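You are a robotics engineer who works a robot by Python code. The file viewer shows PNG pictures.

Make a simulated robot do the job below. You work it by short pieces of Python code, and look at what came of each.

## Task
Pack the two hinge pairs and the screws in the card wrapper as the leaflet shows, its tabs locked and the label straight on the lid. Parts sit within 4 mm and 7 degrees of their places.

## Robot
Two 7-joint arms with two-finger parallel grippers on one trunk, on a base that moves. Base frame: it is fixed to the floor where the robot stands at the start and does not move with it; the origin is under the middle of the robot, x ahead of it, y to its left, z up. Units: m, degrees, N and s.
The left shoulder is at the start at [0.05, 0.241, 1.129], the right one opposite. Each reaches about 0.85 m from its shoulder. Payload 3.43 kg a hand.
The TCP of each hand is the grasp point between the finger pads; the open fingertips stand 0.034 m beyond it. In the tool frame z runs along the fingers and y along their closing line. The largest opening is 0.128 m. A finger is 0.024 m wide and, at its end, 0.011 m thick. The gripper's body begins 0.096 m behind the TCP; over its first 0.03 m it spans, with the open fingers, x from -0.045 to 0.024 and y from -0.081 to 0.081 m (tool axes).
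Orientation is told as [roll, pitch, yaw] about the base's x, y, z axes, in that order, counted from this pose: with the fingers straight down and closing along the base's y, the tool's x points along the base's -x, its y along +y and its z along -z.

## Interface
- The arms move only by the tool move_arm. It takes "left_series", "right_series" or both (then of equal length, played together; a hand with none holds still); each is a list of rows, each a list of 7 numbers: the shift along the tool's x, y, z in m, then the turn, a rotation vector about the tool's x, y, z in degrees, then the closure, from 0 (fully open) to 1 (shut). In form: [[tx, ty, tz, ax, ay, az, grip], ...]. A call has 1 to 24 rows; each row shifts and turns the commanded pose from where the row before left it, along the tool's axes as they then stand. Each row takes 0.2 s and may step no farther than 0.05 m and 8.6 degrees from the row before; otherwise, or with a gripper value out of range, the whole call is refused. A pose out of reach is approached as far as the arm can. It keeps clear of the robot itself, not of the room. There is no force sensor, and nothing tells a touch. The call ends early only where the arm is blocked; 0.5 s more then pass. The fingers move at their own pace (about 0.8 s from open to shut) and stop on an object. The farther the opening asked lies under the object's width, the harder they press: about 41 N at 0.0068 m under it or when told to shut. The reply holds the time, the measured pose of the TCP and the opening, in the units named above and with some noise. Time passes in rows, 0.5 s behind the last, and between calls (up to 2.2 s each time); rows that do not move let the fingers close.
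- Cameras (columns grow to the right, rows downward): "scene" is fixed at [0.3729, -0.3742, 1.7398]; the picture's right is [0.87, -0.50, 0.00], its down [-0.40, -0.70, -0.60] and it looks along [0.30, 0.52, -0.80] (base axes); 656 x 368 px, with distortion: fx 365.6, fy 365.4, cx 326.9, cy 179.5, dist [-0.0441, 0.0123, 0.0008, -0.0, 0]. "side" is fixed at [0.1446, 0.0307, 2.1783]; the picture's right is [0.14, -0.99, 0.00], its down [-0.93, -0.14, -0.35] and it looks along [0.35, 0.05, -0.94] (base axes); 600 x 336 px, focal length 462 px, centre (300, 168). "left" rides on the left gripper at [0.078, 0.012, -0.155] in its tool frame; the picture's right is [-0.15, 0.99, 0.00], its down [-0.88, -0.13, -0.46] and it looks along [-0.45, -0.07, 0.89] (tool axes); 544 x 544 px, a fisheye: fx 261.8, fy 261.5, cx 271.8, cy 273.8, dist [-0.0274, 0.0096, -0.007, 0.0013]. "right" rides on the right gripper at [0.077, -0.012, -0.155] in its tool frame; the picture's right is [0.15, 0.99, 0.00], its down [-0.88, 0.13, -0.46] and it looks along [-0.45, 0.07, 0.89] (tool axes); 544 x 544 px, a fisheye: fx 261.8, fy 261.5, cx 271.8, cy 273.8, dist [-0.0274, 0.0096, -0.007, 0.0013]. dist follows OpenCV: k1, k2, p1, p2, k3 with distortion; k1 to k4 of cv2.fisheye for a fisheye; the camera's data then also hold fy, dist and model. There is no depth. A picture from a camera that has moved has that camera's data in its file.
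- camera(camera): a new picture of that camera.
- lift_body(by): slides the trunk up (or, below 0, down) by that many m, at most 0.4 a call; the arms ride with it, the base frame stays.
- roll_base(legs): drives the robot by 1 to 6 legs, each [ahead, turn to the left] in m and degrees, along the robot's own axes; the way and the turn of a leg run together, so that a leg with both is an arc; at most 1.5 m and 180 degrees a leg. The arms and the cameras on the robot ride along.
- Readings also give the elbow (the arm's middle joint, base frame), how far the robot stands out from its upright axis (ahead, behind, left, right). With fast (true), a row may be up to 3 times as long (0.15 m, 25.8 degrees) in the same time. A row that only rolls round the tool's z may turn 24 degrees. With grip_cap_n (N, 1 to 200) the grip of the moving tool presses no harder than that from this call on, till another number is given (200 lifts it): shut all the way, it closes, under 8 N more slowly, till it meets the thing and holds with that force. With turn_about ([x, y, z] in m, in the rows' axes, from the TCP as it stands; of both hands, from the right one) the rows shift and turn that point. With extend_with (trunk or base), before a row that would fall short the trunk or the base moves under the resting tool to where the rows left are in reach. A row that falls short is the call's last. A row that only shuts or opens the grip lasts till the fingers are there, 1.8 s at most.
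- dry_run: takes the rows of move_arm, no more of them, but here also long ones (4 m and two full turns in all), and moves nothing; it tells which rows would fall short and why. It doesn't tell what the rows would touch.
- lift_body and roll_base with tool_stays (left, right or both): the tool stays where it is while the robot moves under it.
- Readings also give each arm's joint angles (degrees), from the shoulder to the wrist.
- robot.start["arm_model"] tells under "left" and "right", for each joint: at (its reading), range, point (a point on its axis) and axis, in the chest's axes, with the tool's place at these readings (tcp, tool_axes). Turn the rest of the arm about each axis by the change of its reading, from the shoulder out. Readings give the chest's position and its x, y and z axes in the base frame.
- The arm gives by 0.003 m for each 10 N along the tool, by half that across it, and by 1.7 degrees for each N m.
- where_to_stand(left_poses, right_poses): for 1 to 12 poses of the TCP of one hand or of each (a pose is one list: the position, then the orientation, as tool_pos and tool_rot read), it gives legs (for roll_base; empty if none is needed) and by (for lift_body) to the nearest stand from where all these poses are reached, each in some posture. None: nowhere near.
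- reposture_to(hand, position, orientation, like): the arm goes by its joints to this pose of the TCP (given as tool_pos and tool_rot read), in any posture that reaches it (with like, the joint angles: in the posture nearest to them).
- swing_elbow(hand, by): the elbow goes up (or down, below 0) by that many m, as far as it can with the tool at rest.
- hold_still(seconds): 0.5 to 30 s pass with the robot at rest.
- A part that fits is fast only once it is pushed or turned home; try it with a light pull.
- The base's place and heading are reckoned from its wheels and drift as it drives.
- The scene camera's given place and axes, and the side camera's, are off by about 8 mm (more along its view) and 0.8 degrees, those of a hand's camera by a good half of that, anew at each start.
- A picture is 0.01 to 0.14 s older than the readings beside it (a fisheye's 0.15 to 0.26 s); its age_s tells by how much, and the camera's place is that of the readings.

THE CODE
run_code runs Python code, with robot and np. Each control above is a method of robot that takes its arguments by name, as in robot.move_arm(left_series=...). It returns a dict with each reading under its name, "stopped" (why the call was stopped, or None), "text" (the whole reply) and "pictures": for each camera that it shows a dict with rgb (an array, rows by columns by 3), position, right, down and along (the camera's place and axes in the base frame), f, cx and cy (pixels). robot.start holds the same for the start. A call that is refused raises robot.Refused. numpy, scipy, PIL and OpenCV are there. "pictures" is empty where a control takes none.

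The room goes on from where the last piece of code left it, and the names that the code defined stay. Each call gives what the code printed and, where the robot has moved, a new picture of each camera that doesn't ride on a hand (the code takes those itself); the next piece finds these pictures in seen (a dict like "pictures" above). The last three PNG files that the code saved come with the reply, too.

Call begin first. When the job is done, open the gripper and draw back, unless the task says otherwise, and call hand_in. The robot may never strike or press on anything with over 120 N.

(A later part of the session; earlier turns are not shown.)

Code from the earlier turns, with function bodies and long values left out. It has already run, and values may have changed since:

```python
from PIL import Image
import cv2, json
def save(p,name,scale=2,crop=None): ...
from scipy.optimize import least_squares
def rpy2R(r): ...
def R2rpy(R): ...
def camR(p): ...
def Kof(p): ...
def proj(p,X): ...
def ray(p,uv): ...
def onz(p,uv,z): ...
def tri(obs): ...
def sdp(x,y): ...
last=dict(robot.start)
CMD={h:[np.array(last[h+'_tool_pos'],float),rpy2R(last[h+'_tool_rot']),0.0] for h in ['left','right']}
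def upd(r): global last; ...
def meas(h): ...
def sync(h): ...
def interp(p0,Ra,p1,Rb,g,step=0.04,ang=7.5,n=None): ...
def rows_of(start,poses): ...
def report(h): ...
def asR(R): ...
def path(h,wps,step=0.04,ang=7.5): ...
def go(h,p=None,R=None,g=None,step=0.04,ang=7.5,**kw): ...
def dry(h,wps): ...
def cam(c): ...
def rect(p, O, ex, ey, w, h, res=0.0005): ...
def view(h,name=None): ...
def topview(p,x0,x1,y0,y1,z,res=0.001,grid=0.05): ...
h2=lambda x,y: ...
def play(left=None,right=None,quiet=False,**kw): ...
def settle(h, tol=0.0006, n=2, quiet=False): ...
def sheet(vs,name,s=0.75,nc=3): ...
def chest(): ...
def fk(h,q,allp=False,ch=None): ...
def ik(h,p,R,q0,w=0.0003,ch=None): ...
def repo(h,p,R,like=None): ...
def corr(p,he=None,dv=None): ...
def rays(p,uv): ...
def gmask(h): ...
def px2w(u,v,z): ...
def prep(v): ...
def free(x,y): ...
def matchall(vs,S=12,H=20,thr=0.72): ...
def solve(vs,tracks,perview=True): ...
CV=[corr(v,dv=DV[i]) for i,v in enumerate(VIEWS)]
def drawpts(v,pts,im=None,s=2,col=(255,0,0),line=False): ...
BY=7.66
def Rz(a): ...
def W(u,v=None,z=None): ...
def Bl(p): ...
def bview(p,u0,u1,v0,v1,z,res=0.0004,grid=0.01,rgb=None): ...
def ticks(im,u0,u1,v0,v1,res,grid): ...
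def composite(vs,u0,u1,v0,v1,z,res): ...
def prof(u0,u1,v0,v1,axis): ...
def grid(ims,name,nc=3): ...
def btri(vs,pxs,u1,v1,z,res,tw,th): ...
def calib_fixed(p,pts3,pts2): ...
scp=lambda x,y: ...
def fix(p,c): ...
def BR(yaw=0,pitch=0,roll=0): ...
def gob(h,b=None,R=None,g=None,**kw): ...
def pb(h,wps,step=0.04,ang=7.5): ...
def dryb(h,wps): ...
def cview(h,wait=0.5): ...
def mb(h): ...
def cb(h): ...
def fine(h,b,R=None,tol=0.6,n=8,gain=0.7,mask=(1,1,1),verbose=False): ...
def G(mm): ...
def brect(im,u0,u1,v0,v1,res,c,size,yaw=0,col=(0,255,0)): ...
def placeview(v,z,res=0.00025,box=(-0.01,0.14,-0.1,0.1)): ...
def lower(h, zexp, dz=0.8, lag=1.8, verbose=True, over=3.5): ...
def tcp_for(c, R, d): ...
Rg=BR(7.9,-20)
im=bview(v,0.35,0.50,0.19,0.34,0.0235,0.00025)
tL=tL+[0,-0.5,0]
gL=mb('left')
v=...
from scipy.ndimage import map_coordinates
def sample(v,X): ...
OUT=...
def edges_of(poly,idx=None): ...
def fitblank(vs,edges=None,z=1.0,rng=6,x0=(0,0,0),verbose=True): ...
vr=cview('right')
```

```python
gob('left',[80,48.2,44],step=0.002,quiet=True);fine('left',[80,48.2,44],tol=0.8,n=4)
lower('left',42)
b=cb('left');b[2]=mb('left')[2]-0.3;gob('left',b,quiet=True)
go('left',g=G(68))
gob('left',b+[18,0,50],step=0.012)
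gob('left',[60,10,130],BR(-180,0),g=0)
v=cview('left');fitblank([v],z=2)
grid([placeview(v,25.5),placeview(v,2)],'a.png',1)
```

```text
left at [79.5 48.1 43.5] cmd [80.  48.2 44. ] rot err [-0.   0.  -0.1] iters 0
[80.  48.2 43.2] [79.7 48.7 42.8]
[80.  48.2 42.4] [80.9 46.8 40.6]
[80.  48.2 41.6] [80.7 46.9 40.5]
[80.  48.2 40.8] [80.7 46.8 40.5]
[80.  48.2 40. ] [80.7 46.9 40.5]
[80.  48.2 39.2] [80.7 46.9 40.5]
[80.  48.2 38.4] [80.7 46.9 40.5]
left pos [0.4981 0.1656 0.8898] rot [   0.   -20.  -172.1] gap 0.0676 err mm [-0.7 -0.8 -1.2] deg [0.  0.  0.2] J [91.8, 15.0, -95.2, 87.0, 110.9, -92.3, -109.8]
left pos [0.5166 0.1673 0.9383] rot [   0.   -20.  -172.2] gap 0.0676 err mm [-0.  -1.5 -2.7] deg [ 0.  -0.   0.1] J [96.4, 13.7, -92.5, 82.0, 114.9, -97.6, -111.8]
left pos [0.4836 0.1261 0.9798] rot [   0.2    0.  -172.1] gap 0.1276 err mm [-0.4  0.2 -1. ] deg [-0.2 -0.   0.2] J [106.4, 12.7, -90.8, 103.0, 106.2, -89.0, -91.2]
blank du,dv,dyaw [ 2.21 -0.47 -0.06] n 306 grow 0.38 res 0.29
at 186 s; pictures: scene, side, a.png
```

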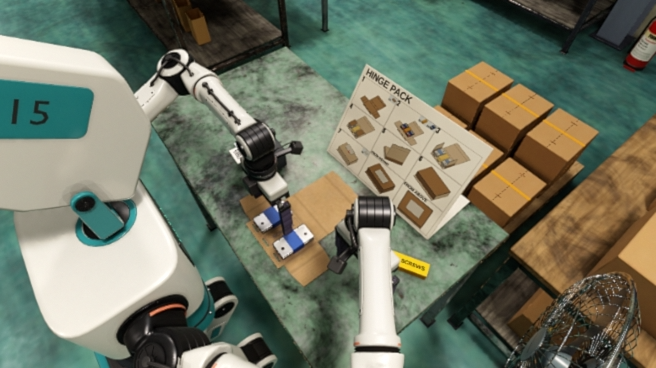

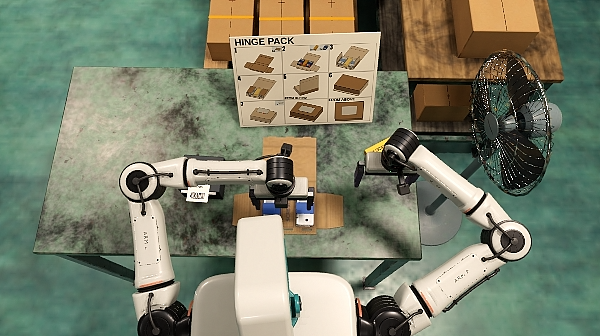

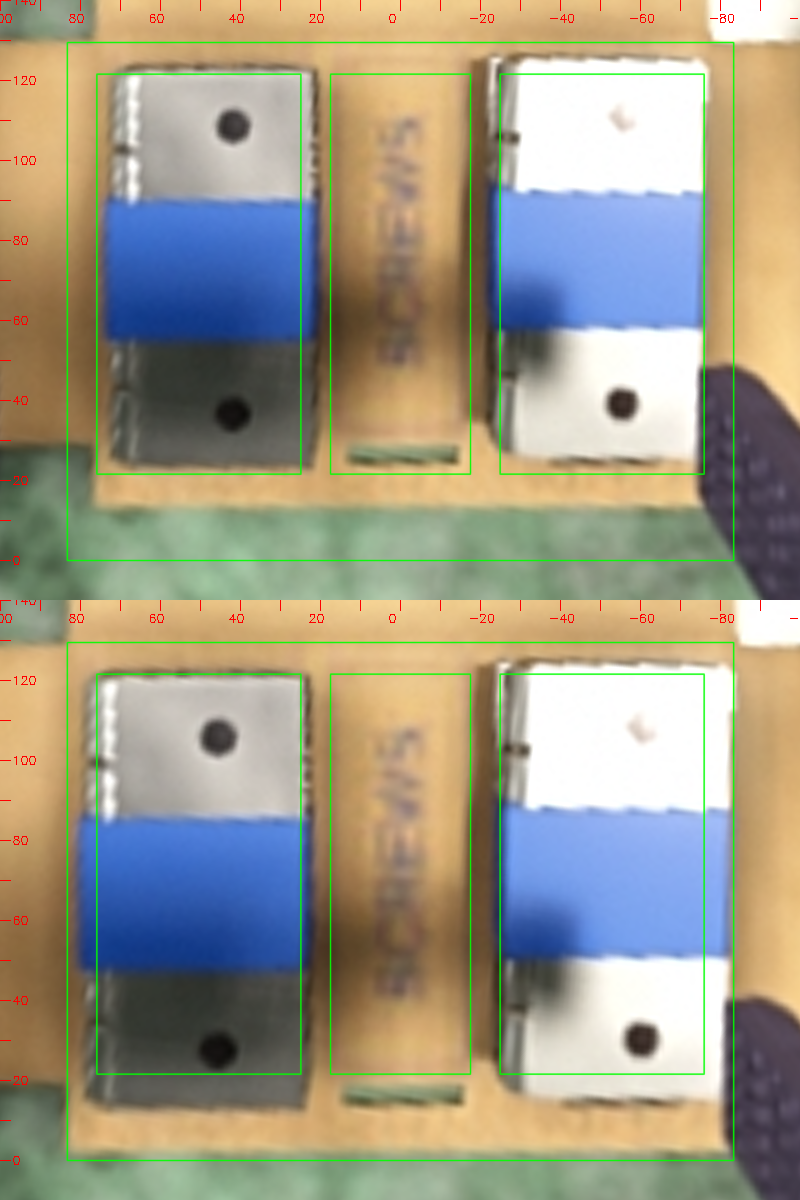

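```python
def hole(v,u,vv,z=25.5,r=9):
    res=0.0002;im=bview(v,(u-r)/1000,(u+r)/1000,(vv-r)/1000,(vv+r)/1000,z/1000,res,0).astype(np.float32).sum(2)
    T=np.ones((57,57),np.float32);cv2.circle(T,(28,28),20,0,-1);T=cv2.GaussianBlur(T,(0,0),3)
    c=cv2.matchTemplate(im,T,cv2.TM_CCOEFF_NORMED);_,mx,_,(a,b)=cv2.minMaxLoc(c)
    return np.array([u+r-(b+28)*0.2,vv+r-(a+28)*0.2]),mx
def hinges(v,x=None,edges=None):
    if x is None: x=fitblank([v],z=2,edges=edges)
    a_=np.radians(x[2]);M=np.array([[np.cos(a_),-np.sin(a_)],[np.sin(a_),np.cos(a_)]])
    for nm,c in(('L',50.4),('R',-50.4)):
        hs=[hole(v,*(M@[71.6+s*36,c-5.6]+x[:2])) for s in(1,-1)];P=np.array([M.T@(h[0]-x[:2]) for h in hs])
        print(' ',nm,'offset',np.round(P.mean(0)+[0,5.6]-[71.6,c],1),'yaw',round(np.degrees(np.arctan2(*(P[0]-P[1])[::-1])),1),'len',round(np.linalg.norm(P[0]-P[1]),1),'q',np.round([h[1] for h in hs],2))
    return x
hinges(v)
gob('left',[70,40,120],BR(-90,0));v1=cview('left');hinges(v1)
gob('left',[100,20,110],BR(0,0));v2=cview('left');hinges(v2)
grid([placeview(v1,25.5),placeview(v2,25.5)],'a.png',1)
```

```text
blank du,dv,dyaw [ 2.21 -0.47 -0.06] n 306 grow 0.38 res 0.29
  L offset [-1.2 -2.4] yaw -0.0 len 71.6 q [0.99 0.92]
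  R offset [0.9 1.2] yaw -0.0 len 71.4 q [0.74 0.99]
left pos [0.4908 0.156  0.969 ] rot [  0.   -0.1 -82.1] gap 0.1276 err mm [ 0.9 -1.  -1.8] deg [-0.1 -0.   0.2] J [112.6, 17.0, -100.0, 105.2, 110.2, -81.6, -6.3]
blank du,dv,dyaw [ 1.06 -0.8  -0.03] n 220 grow 0.76 res 0.23
  L offset [-1.1 -2.1] yaw 0.5 len 73.8 q [0.81 0.95]
  R offset [1.1 0. ] yaw -0.9 len 73.0 q [0.95 0.98]
left pos [0.523  0.1409 0.9599] rot [-0.1 -0.1  7.8] gap 0.1276 err mm [ 0.7 -0.3 -0.9] deg [-0.1 -0.1  0.1] J [119.2, 9.9, -111.2, 96.4, 118.1, -73.2, 75.6]
blank du,dv,dyaw [ 0.82 -1.1  -0.07] n 261 grow 0.65 res 0.28
  L offset [-1.6 -1.9] yaw -0.2 len 72.0 q [0.98 0.99]
  R offset [1.4 0.9] yaw -0.5 len 72.0 q [0.98 0.91]
at 192 s; pictures: scene, side, a.png
```

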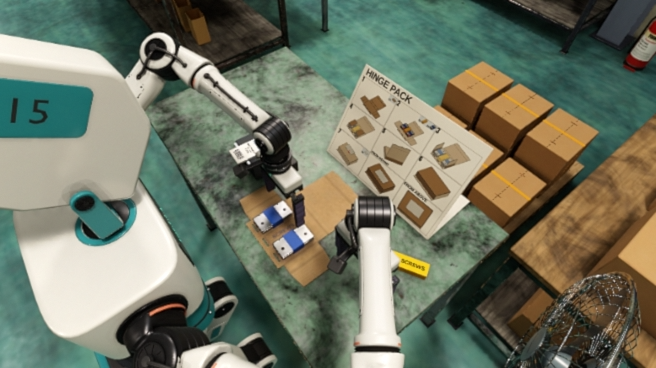

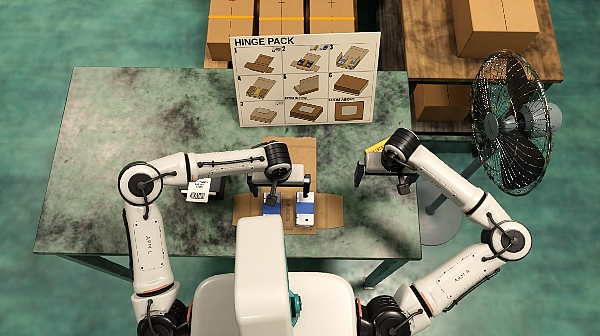

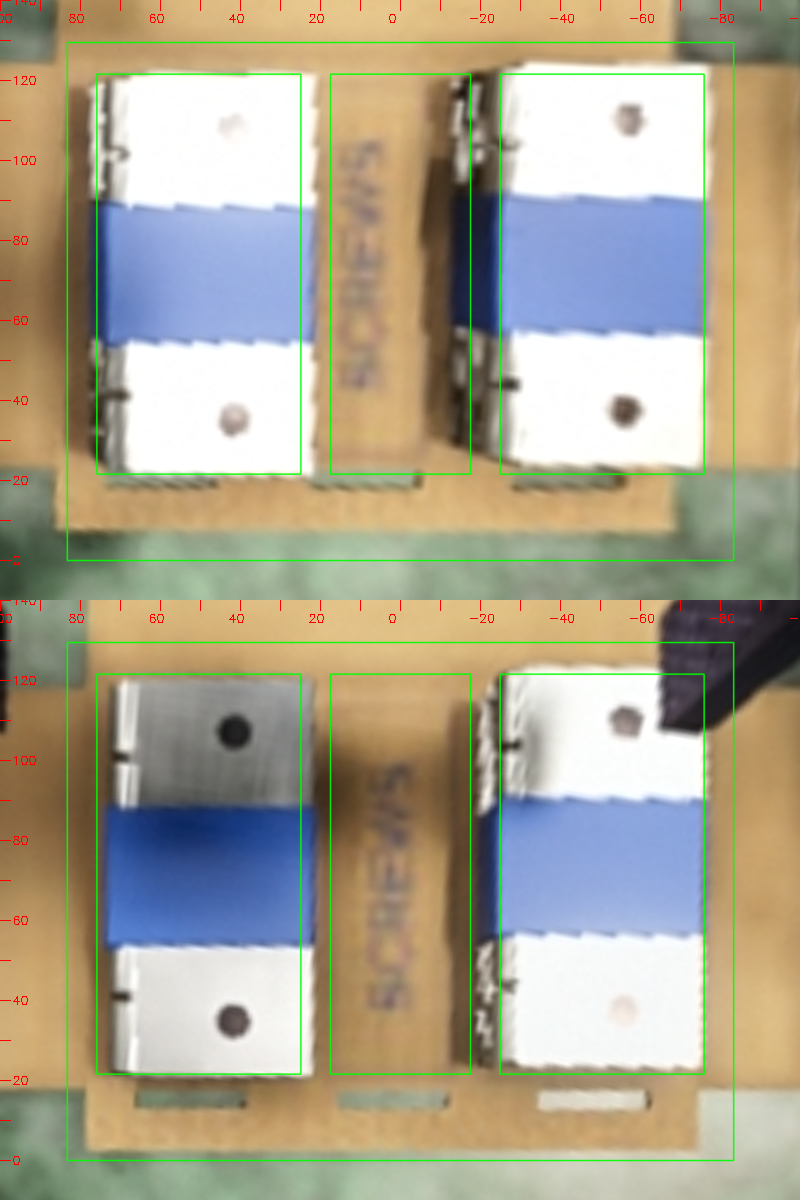

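```python
gob('left',[71,47.4,75],g=G(68),step=0.02)
gob('left',[71,47.4,41],step=0.006,quiet=True);fine('left',[71,47.4,41],tol=0.7,n=5)
go('left',g=1.0,quiet=True);go('left');g0=mb('left');print(g0)
t=g0+[1.3,2.1,2.0]
gob('left',cb('left')+[0,0,3],step=0.002,quiet=True)
gob('left',t,step=0.001,quiet=True);fine('left',t,tol=0.7,n=6)
b=cb('left')
for z in(g0[2],g0[2]-1.5):
    b[2]=z;gob('left',b,quiet=True);print(np.round(mb('left')-g0,1))
go('left',g=G(68))
gob('left',[b[0],b[1],80],step=0.012,quiet=True)
gob('left',[100,20,110],BR(0,0),g=0);v2=cview('left');hinges(v2)
```

```text
left pos [0.4918 0.1633 0.926 ] rot [0.  0.  7.7] gap 0.0684 err mm [ 1.9 -1.1  0.2] deg [-0. -0.  0.] J [119.4, 14.1, -115.1, 107.3, 114.1, -67.0, 80.5]
left at [71.1 47.5 40.4] cmd [69.8 48.7 41. ] rot err [-0.   0.1  0.2] iters 5
left pos [0.4899 0.1645 0.8913] rot [ 0.  -0.1  7.5] gap 0.0517 err mm [ 1.3 -1.1 -0.5] deg [ 0.  -0.1 -0.2] J [116.0, 13.3, -117.6, 108.2, 109.7, -63.6, 82.7]
[70.96   47.465  40.5079]
left at [72.3 49.  42.1] cmd [72.7 49.8 43.8] rot err [0.  0.  0.2] iters 1
[1.5 1.6 1.4]
[1.6 1.6 1.4]
left pos [0.4935 0.1683 0.8895] rot [-0.1 -0.1  7.8] gap 0.0678 err mm [ 2.2  1.3 -0.3] deg [-0.1 -0.1  0.1] J [116.1, 13.2, -118.5, 107.6, 109.9, -63.0, 81.7]
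left pos [0.5217 0.1403 0.9617] rot [0.2 0.1 7.7] gap 0.1279 err mm [-0.6 -0.9  0.9] deg [0.2 0.1 0. ] J [120.0, 9.6, -111.6, 96.5, 119.1, -73.0, 75.2]
blank du,dv,dyaw [ 1.2  -0.68  0.03] n 265 grow 0.43 res 0.26
  L offset [0.9 0.1] yaw -0.2 len 71.8 q [0.98 0.99]
  R offset [1.5 1.2] yaw -0.6 len 71.8 q [0.98 0.89]
at 206 s; pictures: scene, side
```

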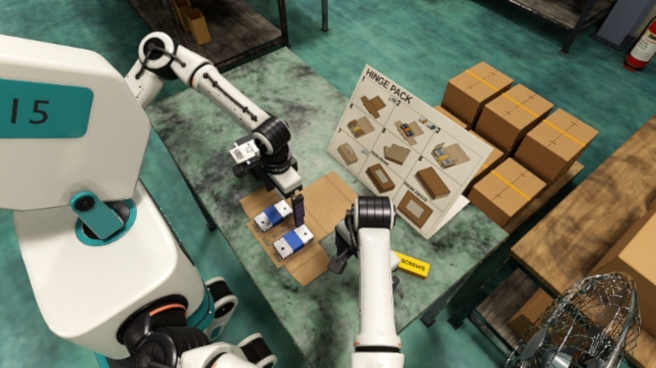

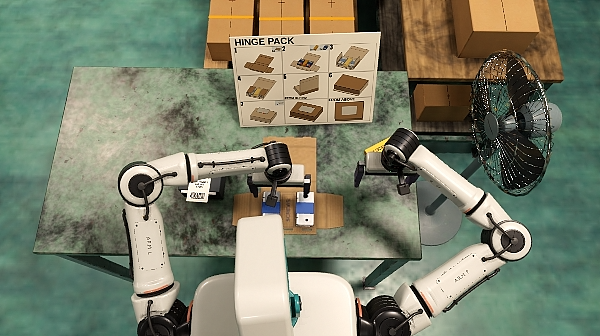

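```python
gob('left',[100,330,200],BR(0))
def nudge(h,c,d,yaw=0,w=68):
    gob(h,[c[0],c[1],80],BR(yaw),g=G(w),step=0.03,quiet=True)
    gob(h,[c[0],c[1],41],step=0.006,quiet=True);fine(h,[c[0],c[1],41],tol=0.7,n=5)
    go(h,g=1.0,quiet=True);go(h);g0=mb(h);print(g0)
    t=g0+[d[0],d[1],2.0]
    gob(h,cb(h)+[0,0,3],step=0.002,quiet=True)
    gob(h,t,step=0.001,quiet=True);fine(h,t,tol=0.6,n=6)
    b=cb(h)
    for z in(g0[2],g0[2]-1.2):
        b[2]=z;gob(h,b,quiet=True);print(np.round(mb(h)-g0,1))
    go(h,g=G(w),quiet=True)
    gob(h,[b[0],b[1],80],step=0.012,quiet=True)
nudge('right',(73.2,-50.6),(-1.2,-1.0))
gob('right',[100,-10,110],BR(0,0),g=0);v2=cview('right');hinges(v2)
Rs=BR(-150.6)
dryb('right',[([200,-200,150],BR(-70)),([269.5,-285,100],Rs),([269.5,-285,38],Rs),([269.5,-285,100],Rs),([72,0,100],BR(-90)),([72,0,40],BR(-90))])
```

```text
left pos [0.479  0.4514 1.0519] rot [-0.2  0.1  7.6] gap 0.1279 err mm [-2.   3.   1.1] deg [-0.2  0.1 -0.1] J [135.5, 59.0, -117.9, 105.5, 114.6, -96.0, 40.8]
right at [ 74.1 -50.   40.4] cmd [ 73.5 -50.2  42.7] rot err [-0.2 -0.2  0.1] iters 5
right pos [0.5061 0.0681 0.8913] rot [0.1 0.2 7.6] gap 0.0519 err mm [ 0.7  0.  -2.2] deg [ 0.1  0.2 -0.1] J [102.6, 26.6, -103.9, 113.6, -82.7, 78.0, -93.7]
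[ 74.1659 -50.2342  40.5079]
right at [ 73.  -50.9  41.8] cmd [ 72.7 -50.7  45.2] rot err [-0.1 -0.2  0.1] iters 6
[-1.4 -0.2 -0.6]
[-1.4 -0.2 -0.5]
right pos [0.5255 0.1119 0.9603] rot [0.3 0.1 7.8] gap 0.1282 err mm [-0.8  0.5 -0.5] deg [0.3 0.1 0.1] J [107.9, 19.2, -98.1, 101.8, -73.8, 84.4, -98.0]
blank du,dv,dyaw [ 1.08 -2.14 -0.05] n 274 grow 1.08 res 0.3
  L offset [1.  0.2] yaw -0.3 len 72.8 q [0.97 0.99]
  R offset [1.  0.5] yaw -0.5 len 72.0 q [0.74 0.99]
every row is in reach
at 225 s; pictures: scene, side
```

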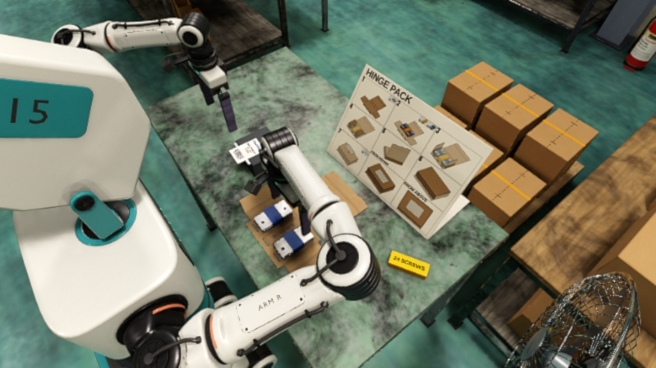

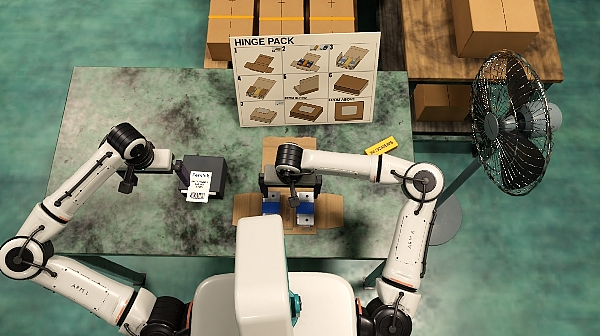

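```python
play(right=pb('right',[([200,-200,150],BR(-70)),([269.5,-285,100],Rs,G(120))]))
gob('right',[269.5,-285,66],step=0.012)
v=cview('right')
bx=(0.20,0.34,-0.355,-0.215);im=bview(v,*bx,0.024,0.00025);brect(im,*bx,0.00025,(269.5,-285),(99.4,35.3),-60.6)
Image.fromarray(im).save('a.png');save(v,'b.png',1.5)
```

```text
right pos [ 0.7301 -0.1376  0.9492] rot [  -0.2   -0.1 -143. ] gap 0.12 err mm [-0.9  0.9 -1.6] deg [ 0.1  0.2 -0.1] J [109.8, 39.3, -114.3, 69.1, -71.5, 85.2, -2.1]
right pos [ 0.7317 -0.1357  0.9164] rot [   0.    -0.1 -142.7] gap 0.12 err mm [ 0.7  2.8 -0.4] deg [-0.1  0.1  0.2] J [106.6, 39.4, -114.8, 69.9, -72.9, 81.7, -1.7]
at 231 s; pictures: scene, side, a.png, b.png
```

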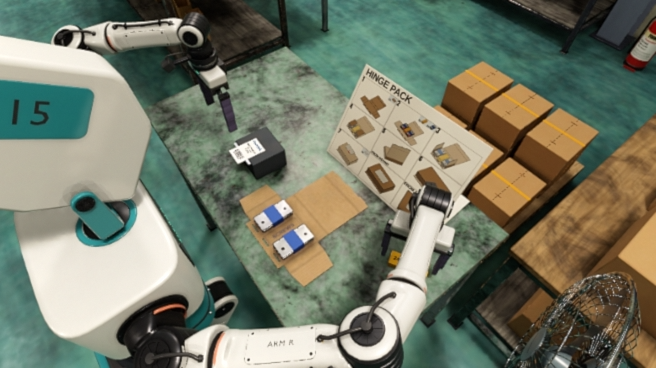

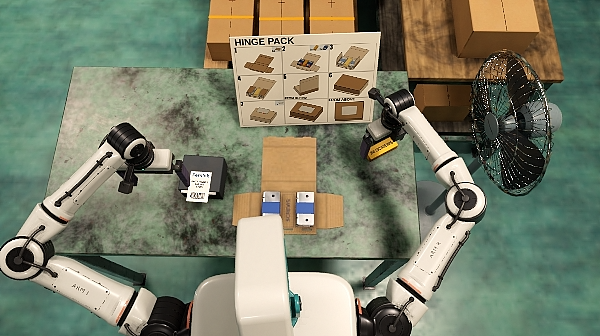

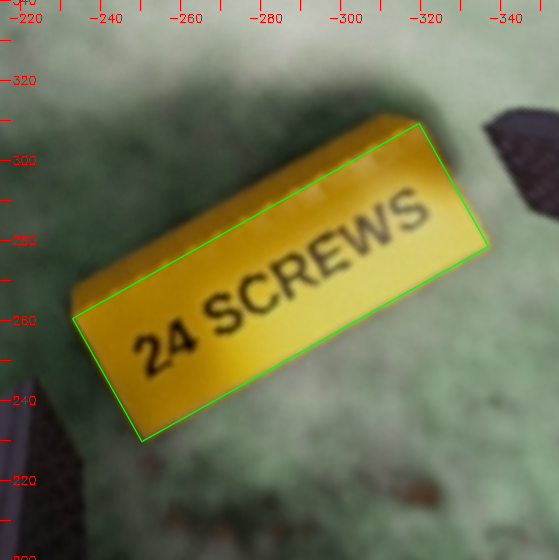

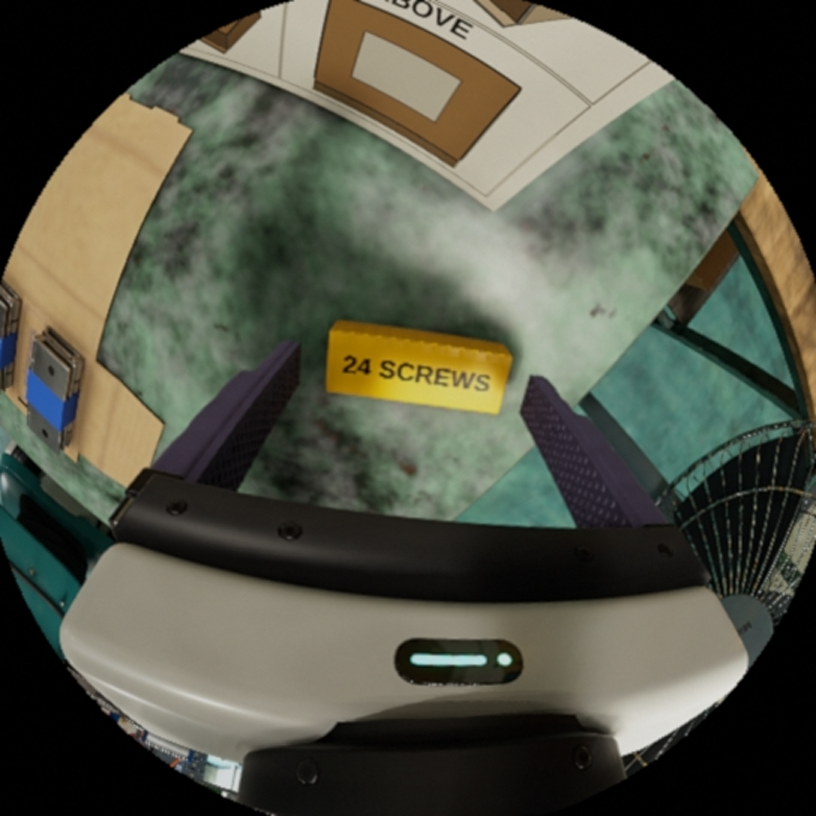

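```python
gob('right',[269.5,-285,38.5],step=0.006,quiet=True);fine('right',[269.5,-285,38.5],tol=0.8,n=5)
go('right',g=1.0,grip_cap_n=16);go('right');gS=mb('right');print(gS)
gob('right',[269.5,-285,100],step=0.015)
if 0.094<last['right_finger_gap']<0.104:
    play(right=pb('right',[([150,-120,120],BR(-110)),([72.6,-1.3,85],BR(-90))],step=0.025))
    gob('right',[72.6,-1.3,68],step=0.008,quiet=True)
    v=cview('right');hinges(v)
    grid([placeview(v,mb('right')[2]-gS[2]+24),placeview(v,2)],'a.png',1)
```

```text
right at [ 268.8 -283.6   38.6] cmd [ 269.1 -285.1   39.1] rot err [ 0.1 -0.1 -0.2] iters 5
right pos [ 0.7302 -0.1374  0.8894] rot [   0.    -0.1 -142.7] gap 0.0994 err mm [-0.4  1.3 -0.5] deg [-0.1  0.1  0.2] J [103.9, 39.9, -115.1, 70.5, -74.2, 78.8, -1.4]
right pos [ 0.7302 -0.1374  0.8894] rot [   0.    -0.1 -142.7] gap 0.0994 err mm [-0.4  1.3 -0.5] deg [-0.1  0.1  0.2] J [103.9, 39.9, -115.1, 70.5, -74.2, 78.8, -1.4]
[ 268.8742 -283.7716   38.6079]
right pos [ 0.7314 -0.1399  0.9501] rot [   0.    -0.1 -142.7] gap 0.0994 err mm [ 0.4 -1.4 -0.7] deg [-0.1  0.1  0.2] J [109.2, 39.8, -113.8, 69.6, -72.2, 84.9, -2.2]
right pos [0.4985 0.1176 0.9345] rot [  0.3   0.2 -82.5] gap 0.0994 err mm [ 0.5  1.2 -1.3] deg [ 0.2 -0.3 -0.2] J [110.4, 17.2, -104.3, 107.0, -73.6, 76.9, -2.9]
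blank du,dv,dyaw [-0.49 -1.54 -0.07] n 214 grow 0.6 res 0.26
  L offset [1.4 0.1] yaw -0.2 len 72.4 q [0.92 0.87]
  R offset [ 1.9 -0.3] yaw -0.2 len 71.8 q [0.97 0.8 ]
at 243 s; pictures: scene, side, a.png
```

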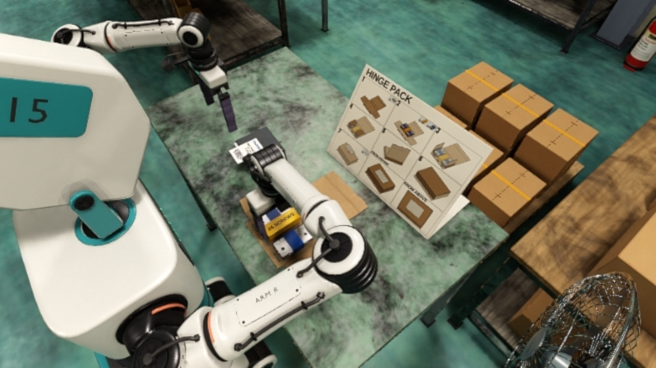

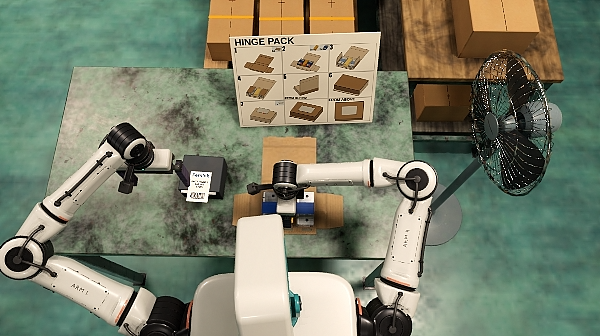

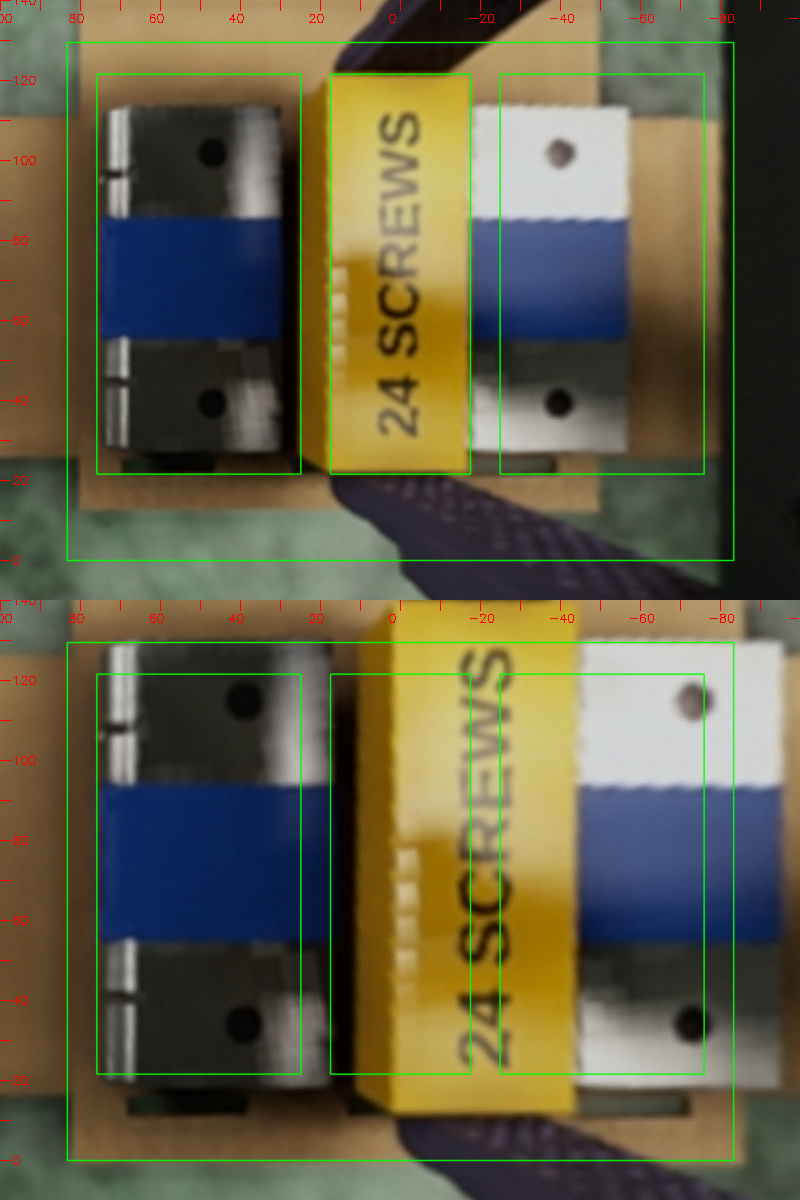

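```python
t=mb('right')+[0,-1.5,0];t[2]=43.5
gob('right',t,step=0.005,quiet=True);fine('right',t,tol=0.6,n=6)
lower('right',40.9,dz=1.0,lag=1.5,over=2.5)
b=cb('right');b[2]=mb('right')[2]-0.3;gob('right',b,quiet=True)
go('right',g=G(116),quiet=True)
gob('right',[b[0],b[1],85],step=0.012,quiet=True)
gob('right',[72,-70,110],g=0);v=cview('right');x=hinges(v)
grid([placeview(v,25.5),placeview(v,2)],'a.png',1)
```

```text
right at [72.8 -2.  44.6] cmd [72.8 -2.3 45.2] rot err [-0.2 -0.1  0.4] iters 6
[72.8 -2.3 44.2] [72.9 -2.1 44.7]
[72.8 -2.3 43.2] [72.6 -2.2 42.5]
[72.8 -2.3 42.2] [72.5 -0.6 42.5]
[72.8 -2.3 41.2] [72.5 -0.7 42.5]
[72.8 -2.3 40.2] [72.4 -0.6 42.4]
[72.8 -2.3 39.2] [72.4 -0.6 42.4]
[72.8 -2.3 38.2] [72.4 -0.4 42.3]
right pos [0.5088 0.0491 0.9615] rot [ -0.1   0.4 -82.6] gap 0.1274 err mm [2.2 0.9 0.7] deg [ 0.4  0.2 -0.3] J [114.7, 30.2, -104.4, 114.1, -70.9, 80.1, -8.8]
blank du,dv,dyaw [ 1.69 -1.98 -0.01] n 324 grow 0.53 res 0.26
  L offset [ 1.2 -0.5] yaw -0.2 len 72.0 q [0.97 0.99]
  R offset [2.  0.3] yaw -0.2 len 71.6 q [0.93 0.85]
at 255 s; pictures: scene, side, a.png
```

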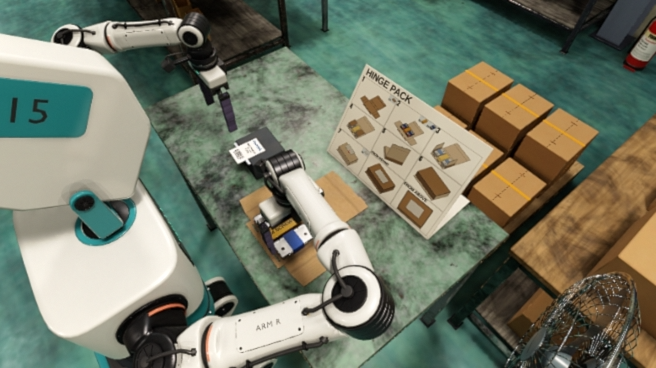

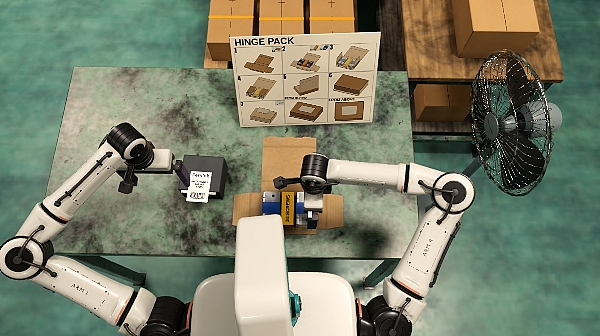

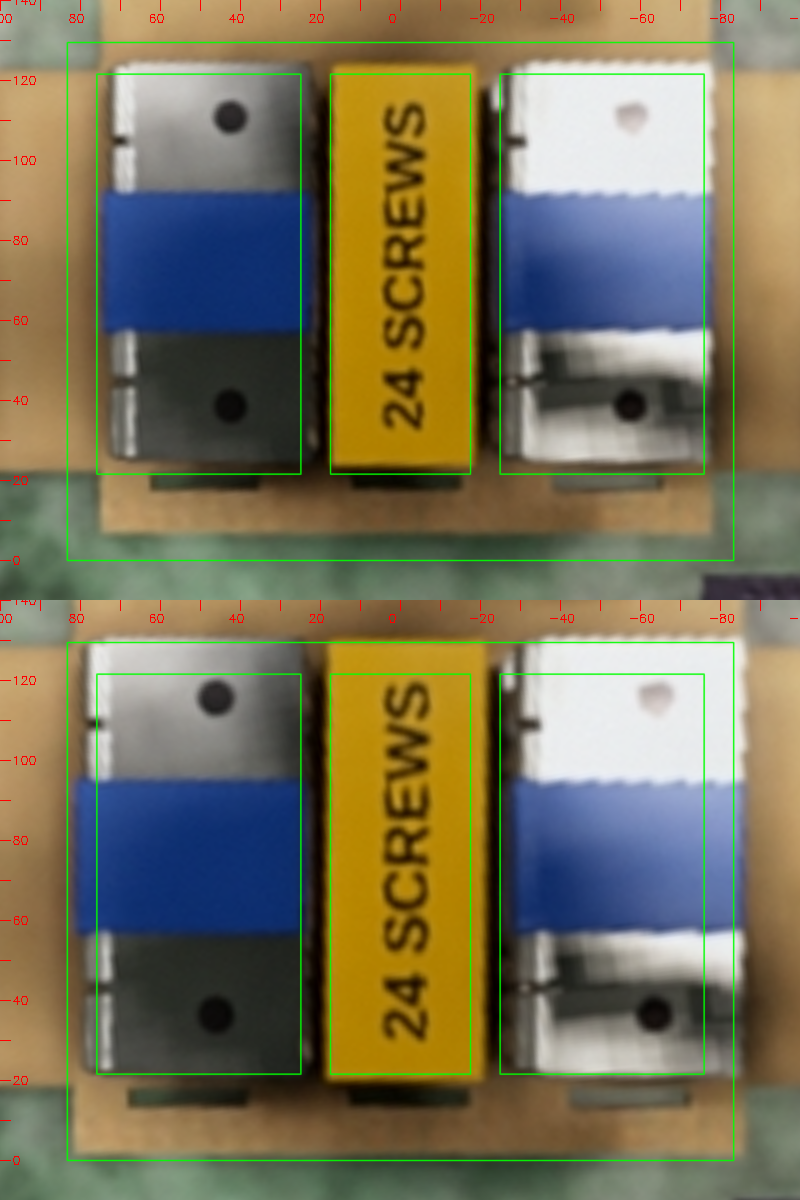

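```python
BO=W(0.001,-0.0015,0)   # blank frame follows the blank
play(right=pb('right',[([72,-185,110],BR(-90),G(50))]),left=pb('left',[([180,150,160],BR(-70,-10)),([200,50,90],BR(-135,-25))]))
gob('right',[72,-181,45],step=0.012,quiet=True)
gob('right',[72,-181,37],step=0.003,quiet=True);fine('right',[72,-181,37],tol=0.8,n=4)
lower('right',34,dz=0.8,lag=1.6,over=3)
vr=cview('right');vl=cview('left',0);sheet([vr,vl],'a.png',1.4,2)
```

```text
left pos [0.6199 0.1821 0.9395] rot [  -0.3  -25.  -127.4] gap 0.1279 err mm [ 1.3 -0.8 -1.3] deg [ 0.2  0.2 -0.2] J [94.9, 12.9, -94.3, 58.7, 120.7, -90.4, -90.8]
right pos [ 0.521  -0.0633  0.9603] rot [  0.1  -0.2 -82.5] gap 0.0514 err mm [-2.1  3.8 -0.5] deg [-0.2 -0.1 -0.2] J [117.1, 51.5, -107.8, 122.3, -74.1, 84.8, -21.0]
right at [  71.3 -180.3   36.6] cmd [  71.9 -182.1   37.8] rot err [0.2 0.  0.2] iters 3
[  71.9 -182.1   37. ] [  71.4 -180.4   36.6]
[  71.9 -182.1   36.2] [  72.1 -181.    35.2]
[  71.9 -182.1   35.4] [  71.3 -179.8   34.6]
[  71.9 -182.1   34.6] [  71.8 -180.3   33.4]
[  71.9 -182.1   33.8] [  71.7 -180.3   33.3]
[  71.9 -182.1   33. ] [  71.8 -180.3   33. ]
[  71.9 -182.1   32.2] [  71.8 -180.3   33. ]
[  71.9 -182.1   31.4] [  71.8 -180.3   33. ]
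at 267 s; pictures: scene, side, a.png
```

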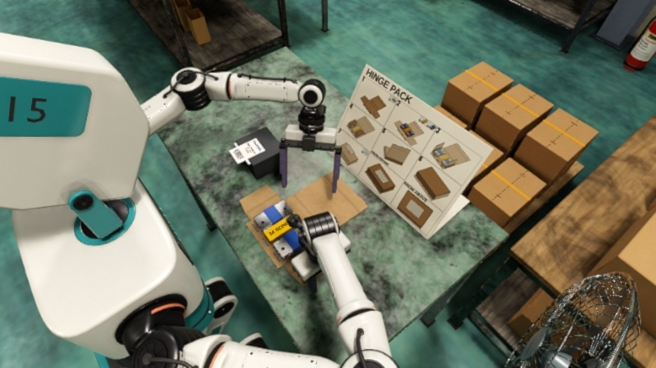

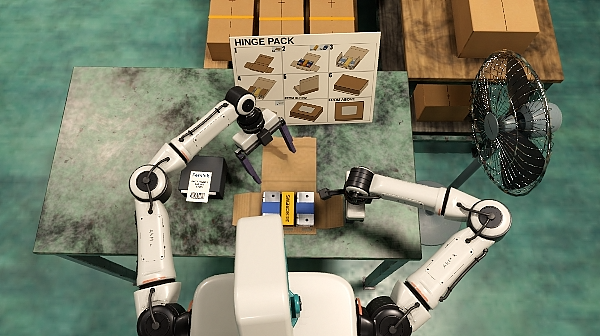

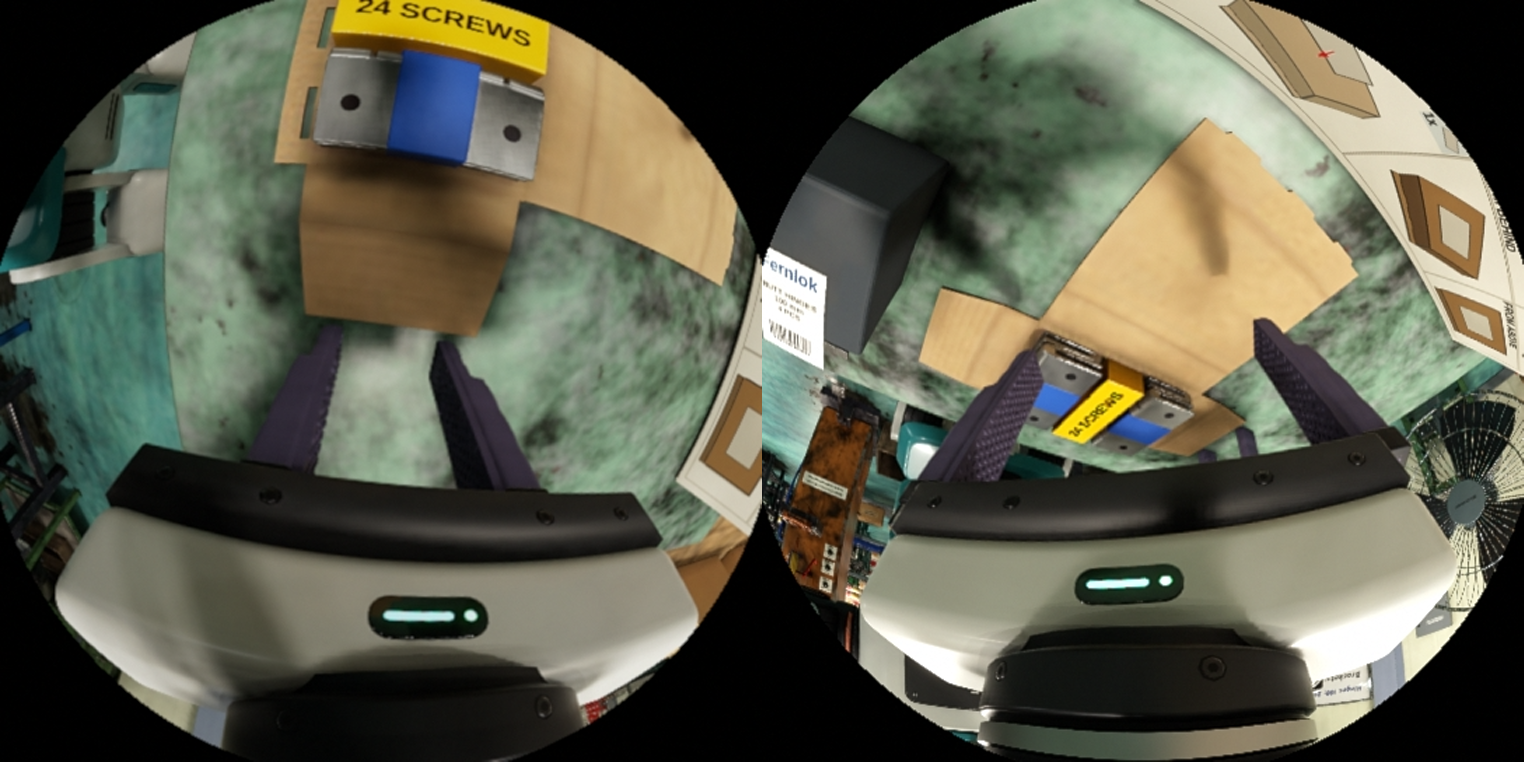

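```python
gob('left',[215,20,100],BR(-125,-35))
def crop(v,c,half=110,s=3):
    u,w=proj(v,W(np.array(c)/1000))[0];u=int(np.clip(u,half,v['rgb'].shape[1]-half));w=int(np.clip(w,half,v['rgb'].shape[0]-half))
    a=v['rgb'][w-half:w+half,u-half:u+half];return cv2.resize(a,None,fx=s,fy=s,interpolation=cv2.INTER_CUBIC)
def both(c,name='a.png',half=110,s=3):
    global vl,vr
    vr=cview('right');vl=cview('left',0);grid([crop(vr,c,half,s),crop(vl,c,half,s)],name,2)
for vv in(-180,-178,-176.5,-175,-173.5):
    gob('right',[72,vv,33.0],quiet=True);print(vv,np.round(mb('right'),1))
both([72,-150,5],'a.png')
ps=[(W(0.072,(-173.5+dv)/1000,(33+dz)/1000),BR(-90),G(50)) for dz,dv in((2,0.6),(4,1.2),(6.5,1.8),(9,2.4),(11.5,3),(14,3.6))]
play(right=ps);print(mb('right'))
both([72,-150,5],'b.png')
```

```text
left pos [0.639  0.1538 0.9499] rot [  -0.2  -35.1 -117.2] gap 0.1279 err mm [ 1.5 -1.3 -0.9] deg [-0.   0.2  0. ] J [91.3, 10.3, -90.5, 49.6, 126.4, -89.0, -87.1]
-180 [  71.9 -177.9   34.3]
-178 [  73.  -175.7   33.1]
-176.5 [  72.  -175.5   34.1]
-175 [  71.8 -174.2   32.9]
-173.5 [  71.9 -174.    32.9]
right pos [ 0.5203 -0.0508  0.8966] rot [ -0.1   0.  -82.5] gap 0.0506 err mm [-0.8  1.3 -1.2] deg [-0.   0.1 -0.2] J [109.4, 48.6, -112.2, 122.8, -83.1, 77.0, -17.6]
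[  71.3905 -168.4659   45.8079]
at 273 s; pictures: scene, side, a.png, b.png
```

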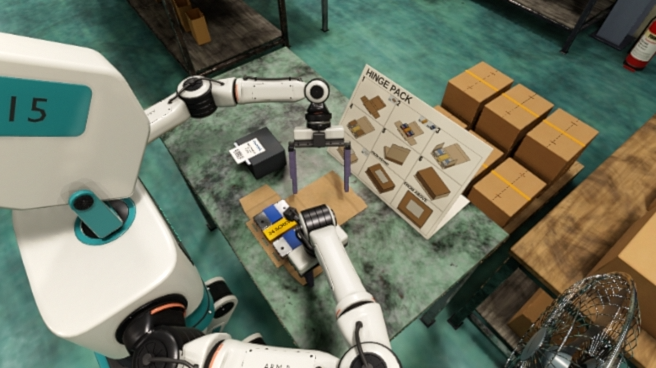

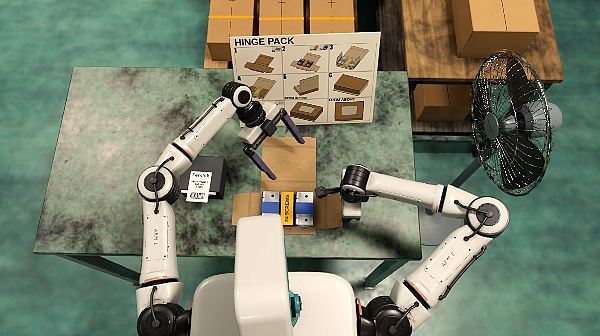

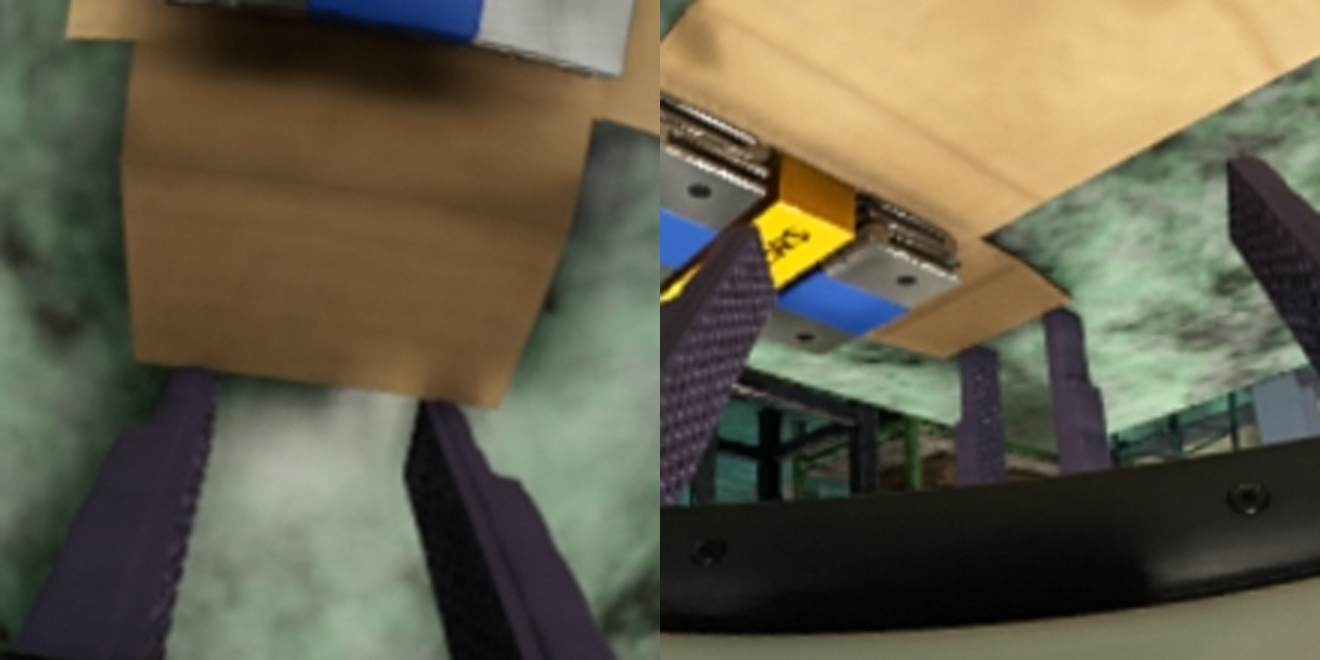

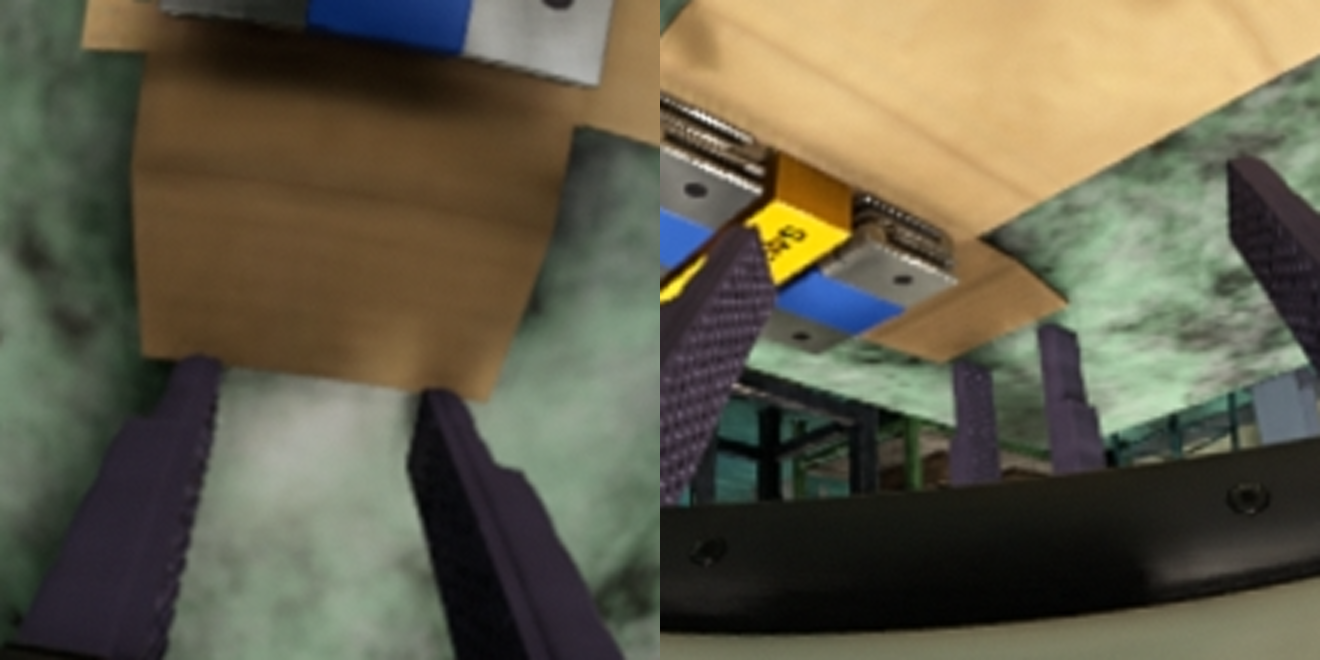

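```python
gob('right',[72,-130,85],g=G(124),step=0.02)
v=cview('right');x=hinges(v)
def rebase(x):
    global BO,BY
    BO=W(x[0]/1000,x[1]/1000,0);BY+=x[2]
vl=cview('left',0);fitblank([vl],z=2)
gob('right',[72+x[0],-105.3+x[1],45],step=0.012,quiet=True)
v=cview('right');x=fitblank([v],z=2)
save(v,'a.png',2)
```

```text
right pos [ 0.5137 -0.0109  0.935 ] rot [ -0.1   0.  -82.5] gap 0.1235 err mm [-2.1  1.7 -0.8] deg [-0.   0.1 -0.2] J [112.1, 41.6, -107.1, 120.5, -76.7, 80.1, -13.3]
blank du,dv,dyaw [-0.34  2.03 -0.26] n 209 grow 0.34 res 0.33
  L offset [1.3 0.1] yaw -0.2 len 71.8 q [0.98 0.98]
  R offset [1.2 0.8] yaw -0.6 len 72.0 q [0.93 0.98]
blank du,dv,dyaw [ 1.36  5.35 -0.2 ] n 248 grow 0.42 res 0.39
blank du,dv,dyaw [ 0.53  1.74 -0.15] n 204 grow 0.71 res 0.33
at 276 s; pictures: scene, side, a.png
```

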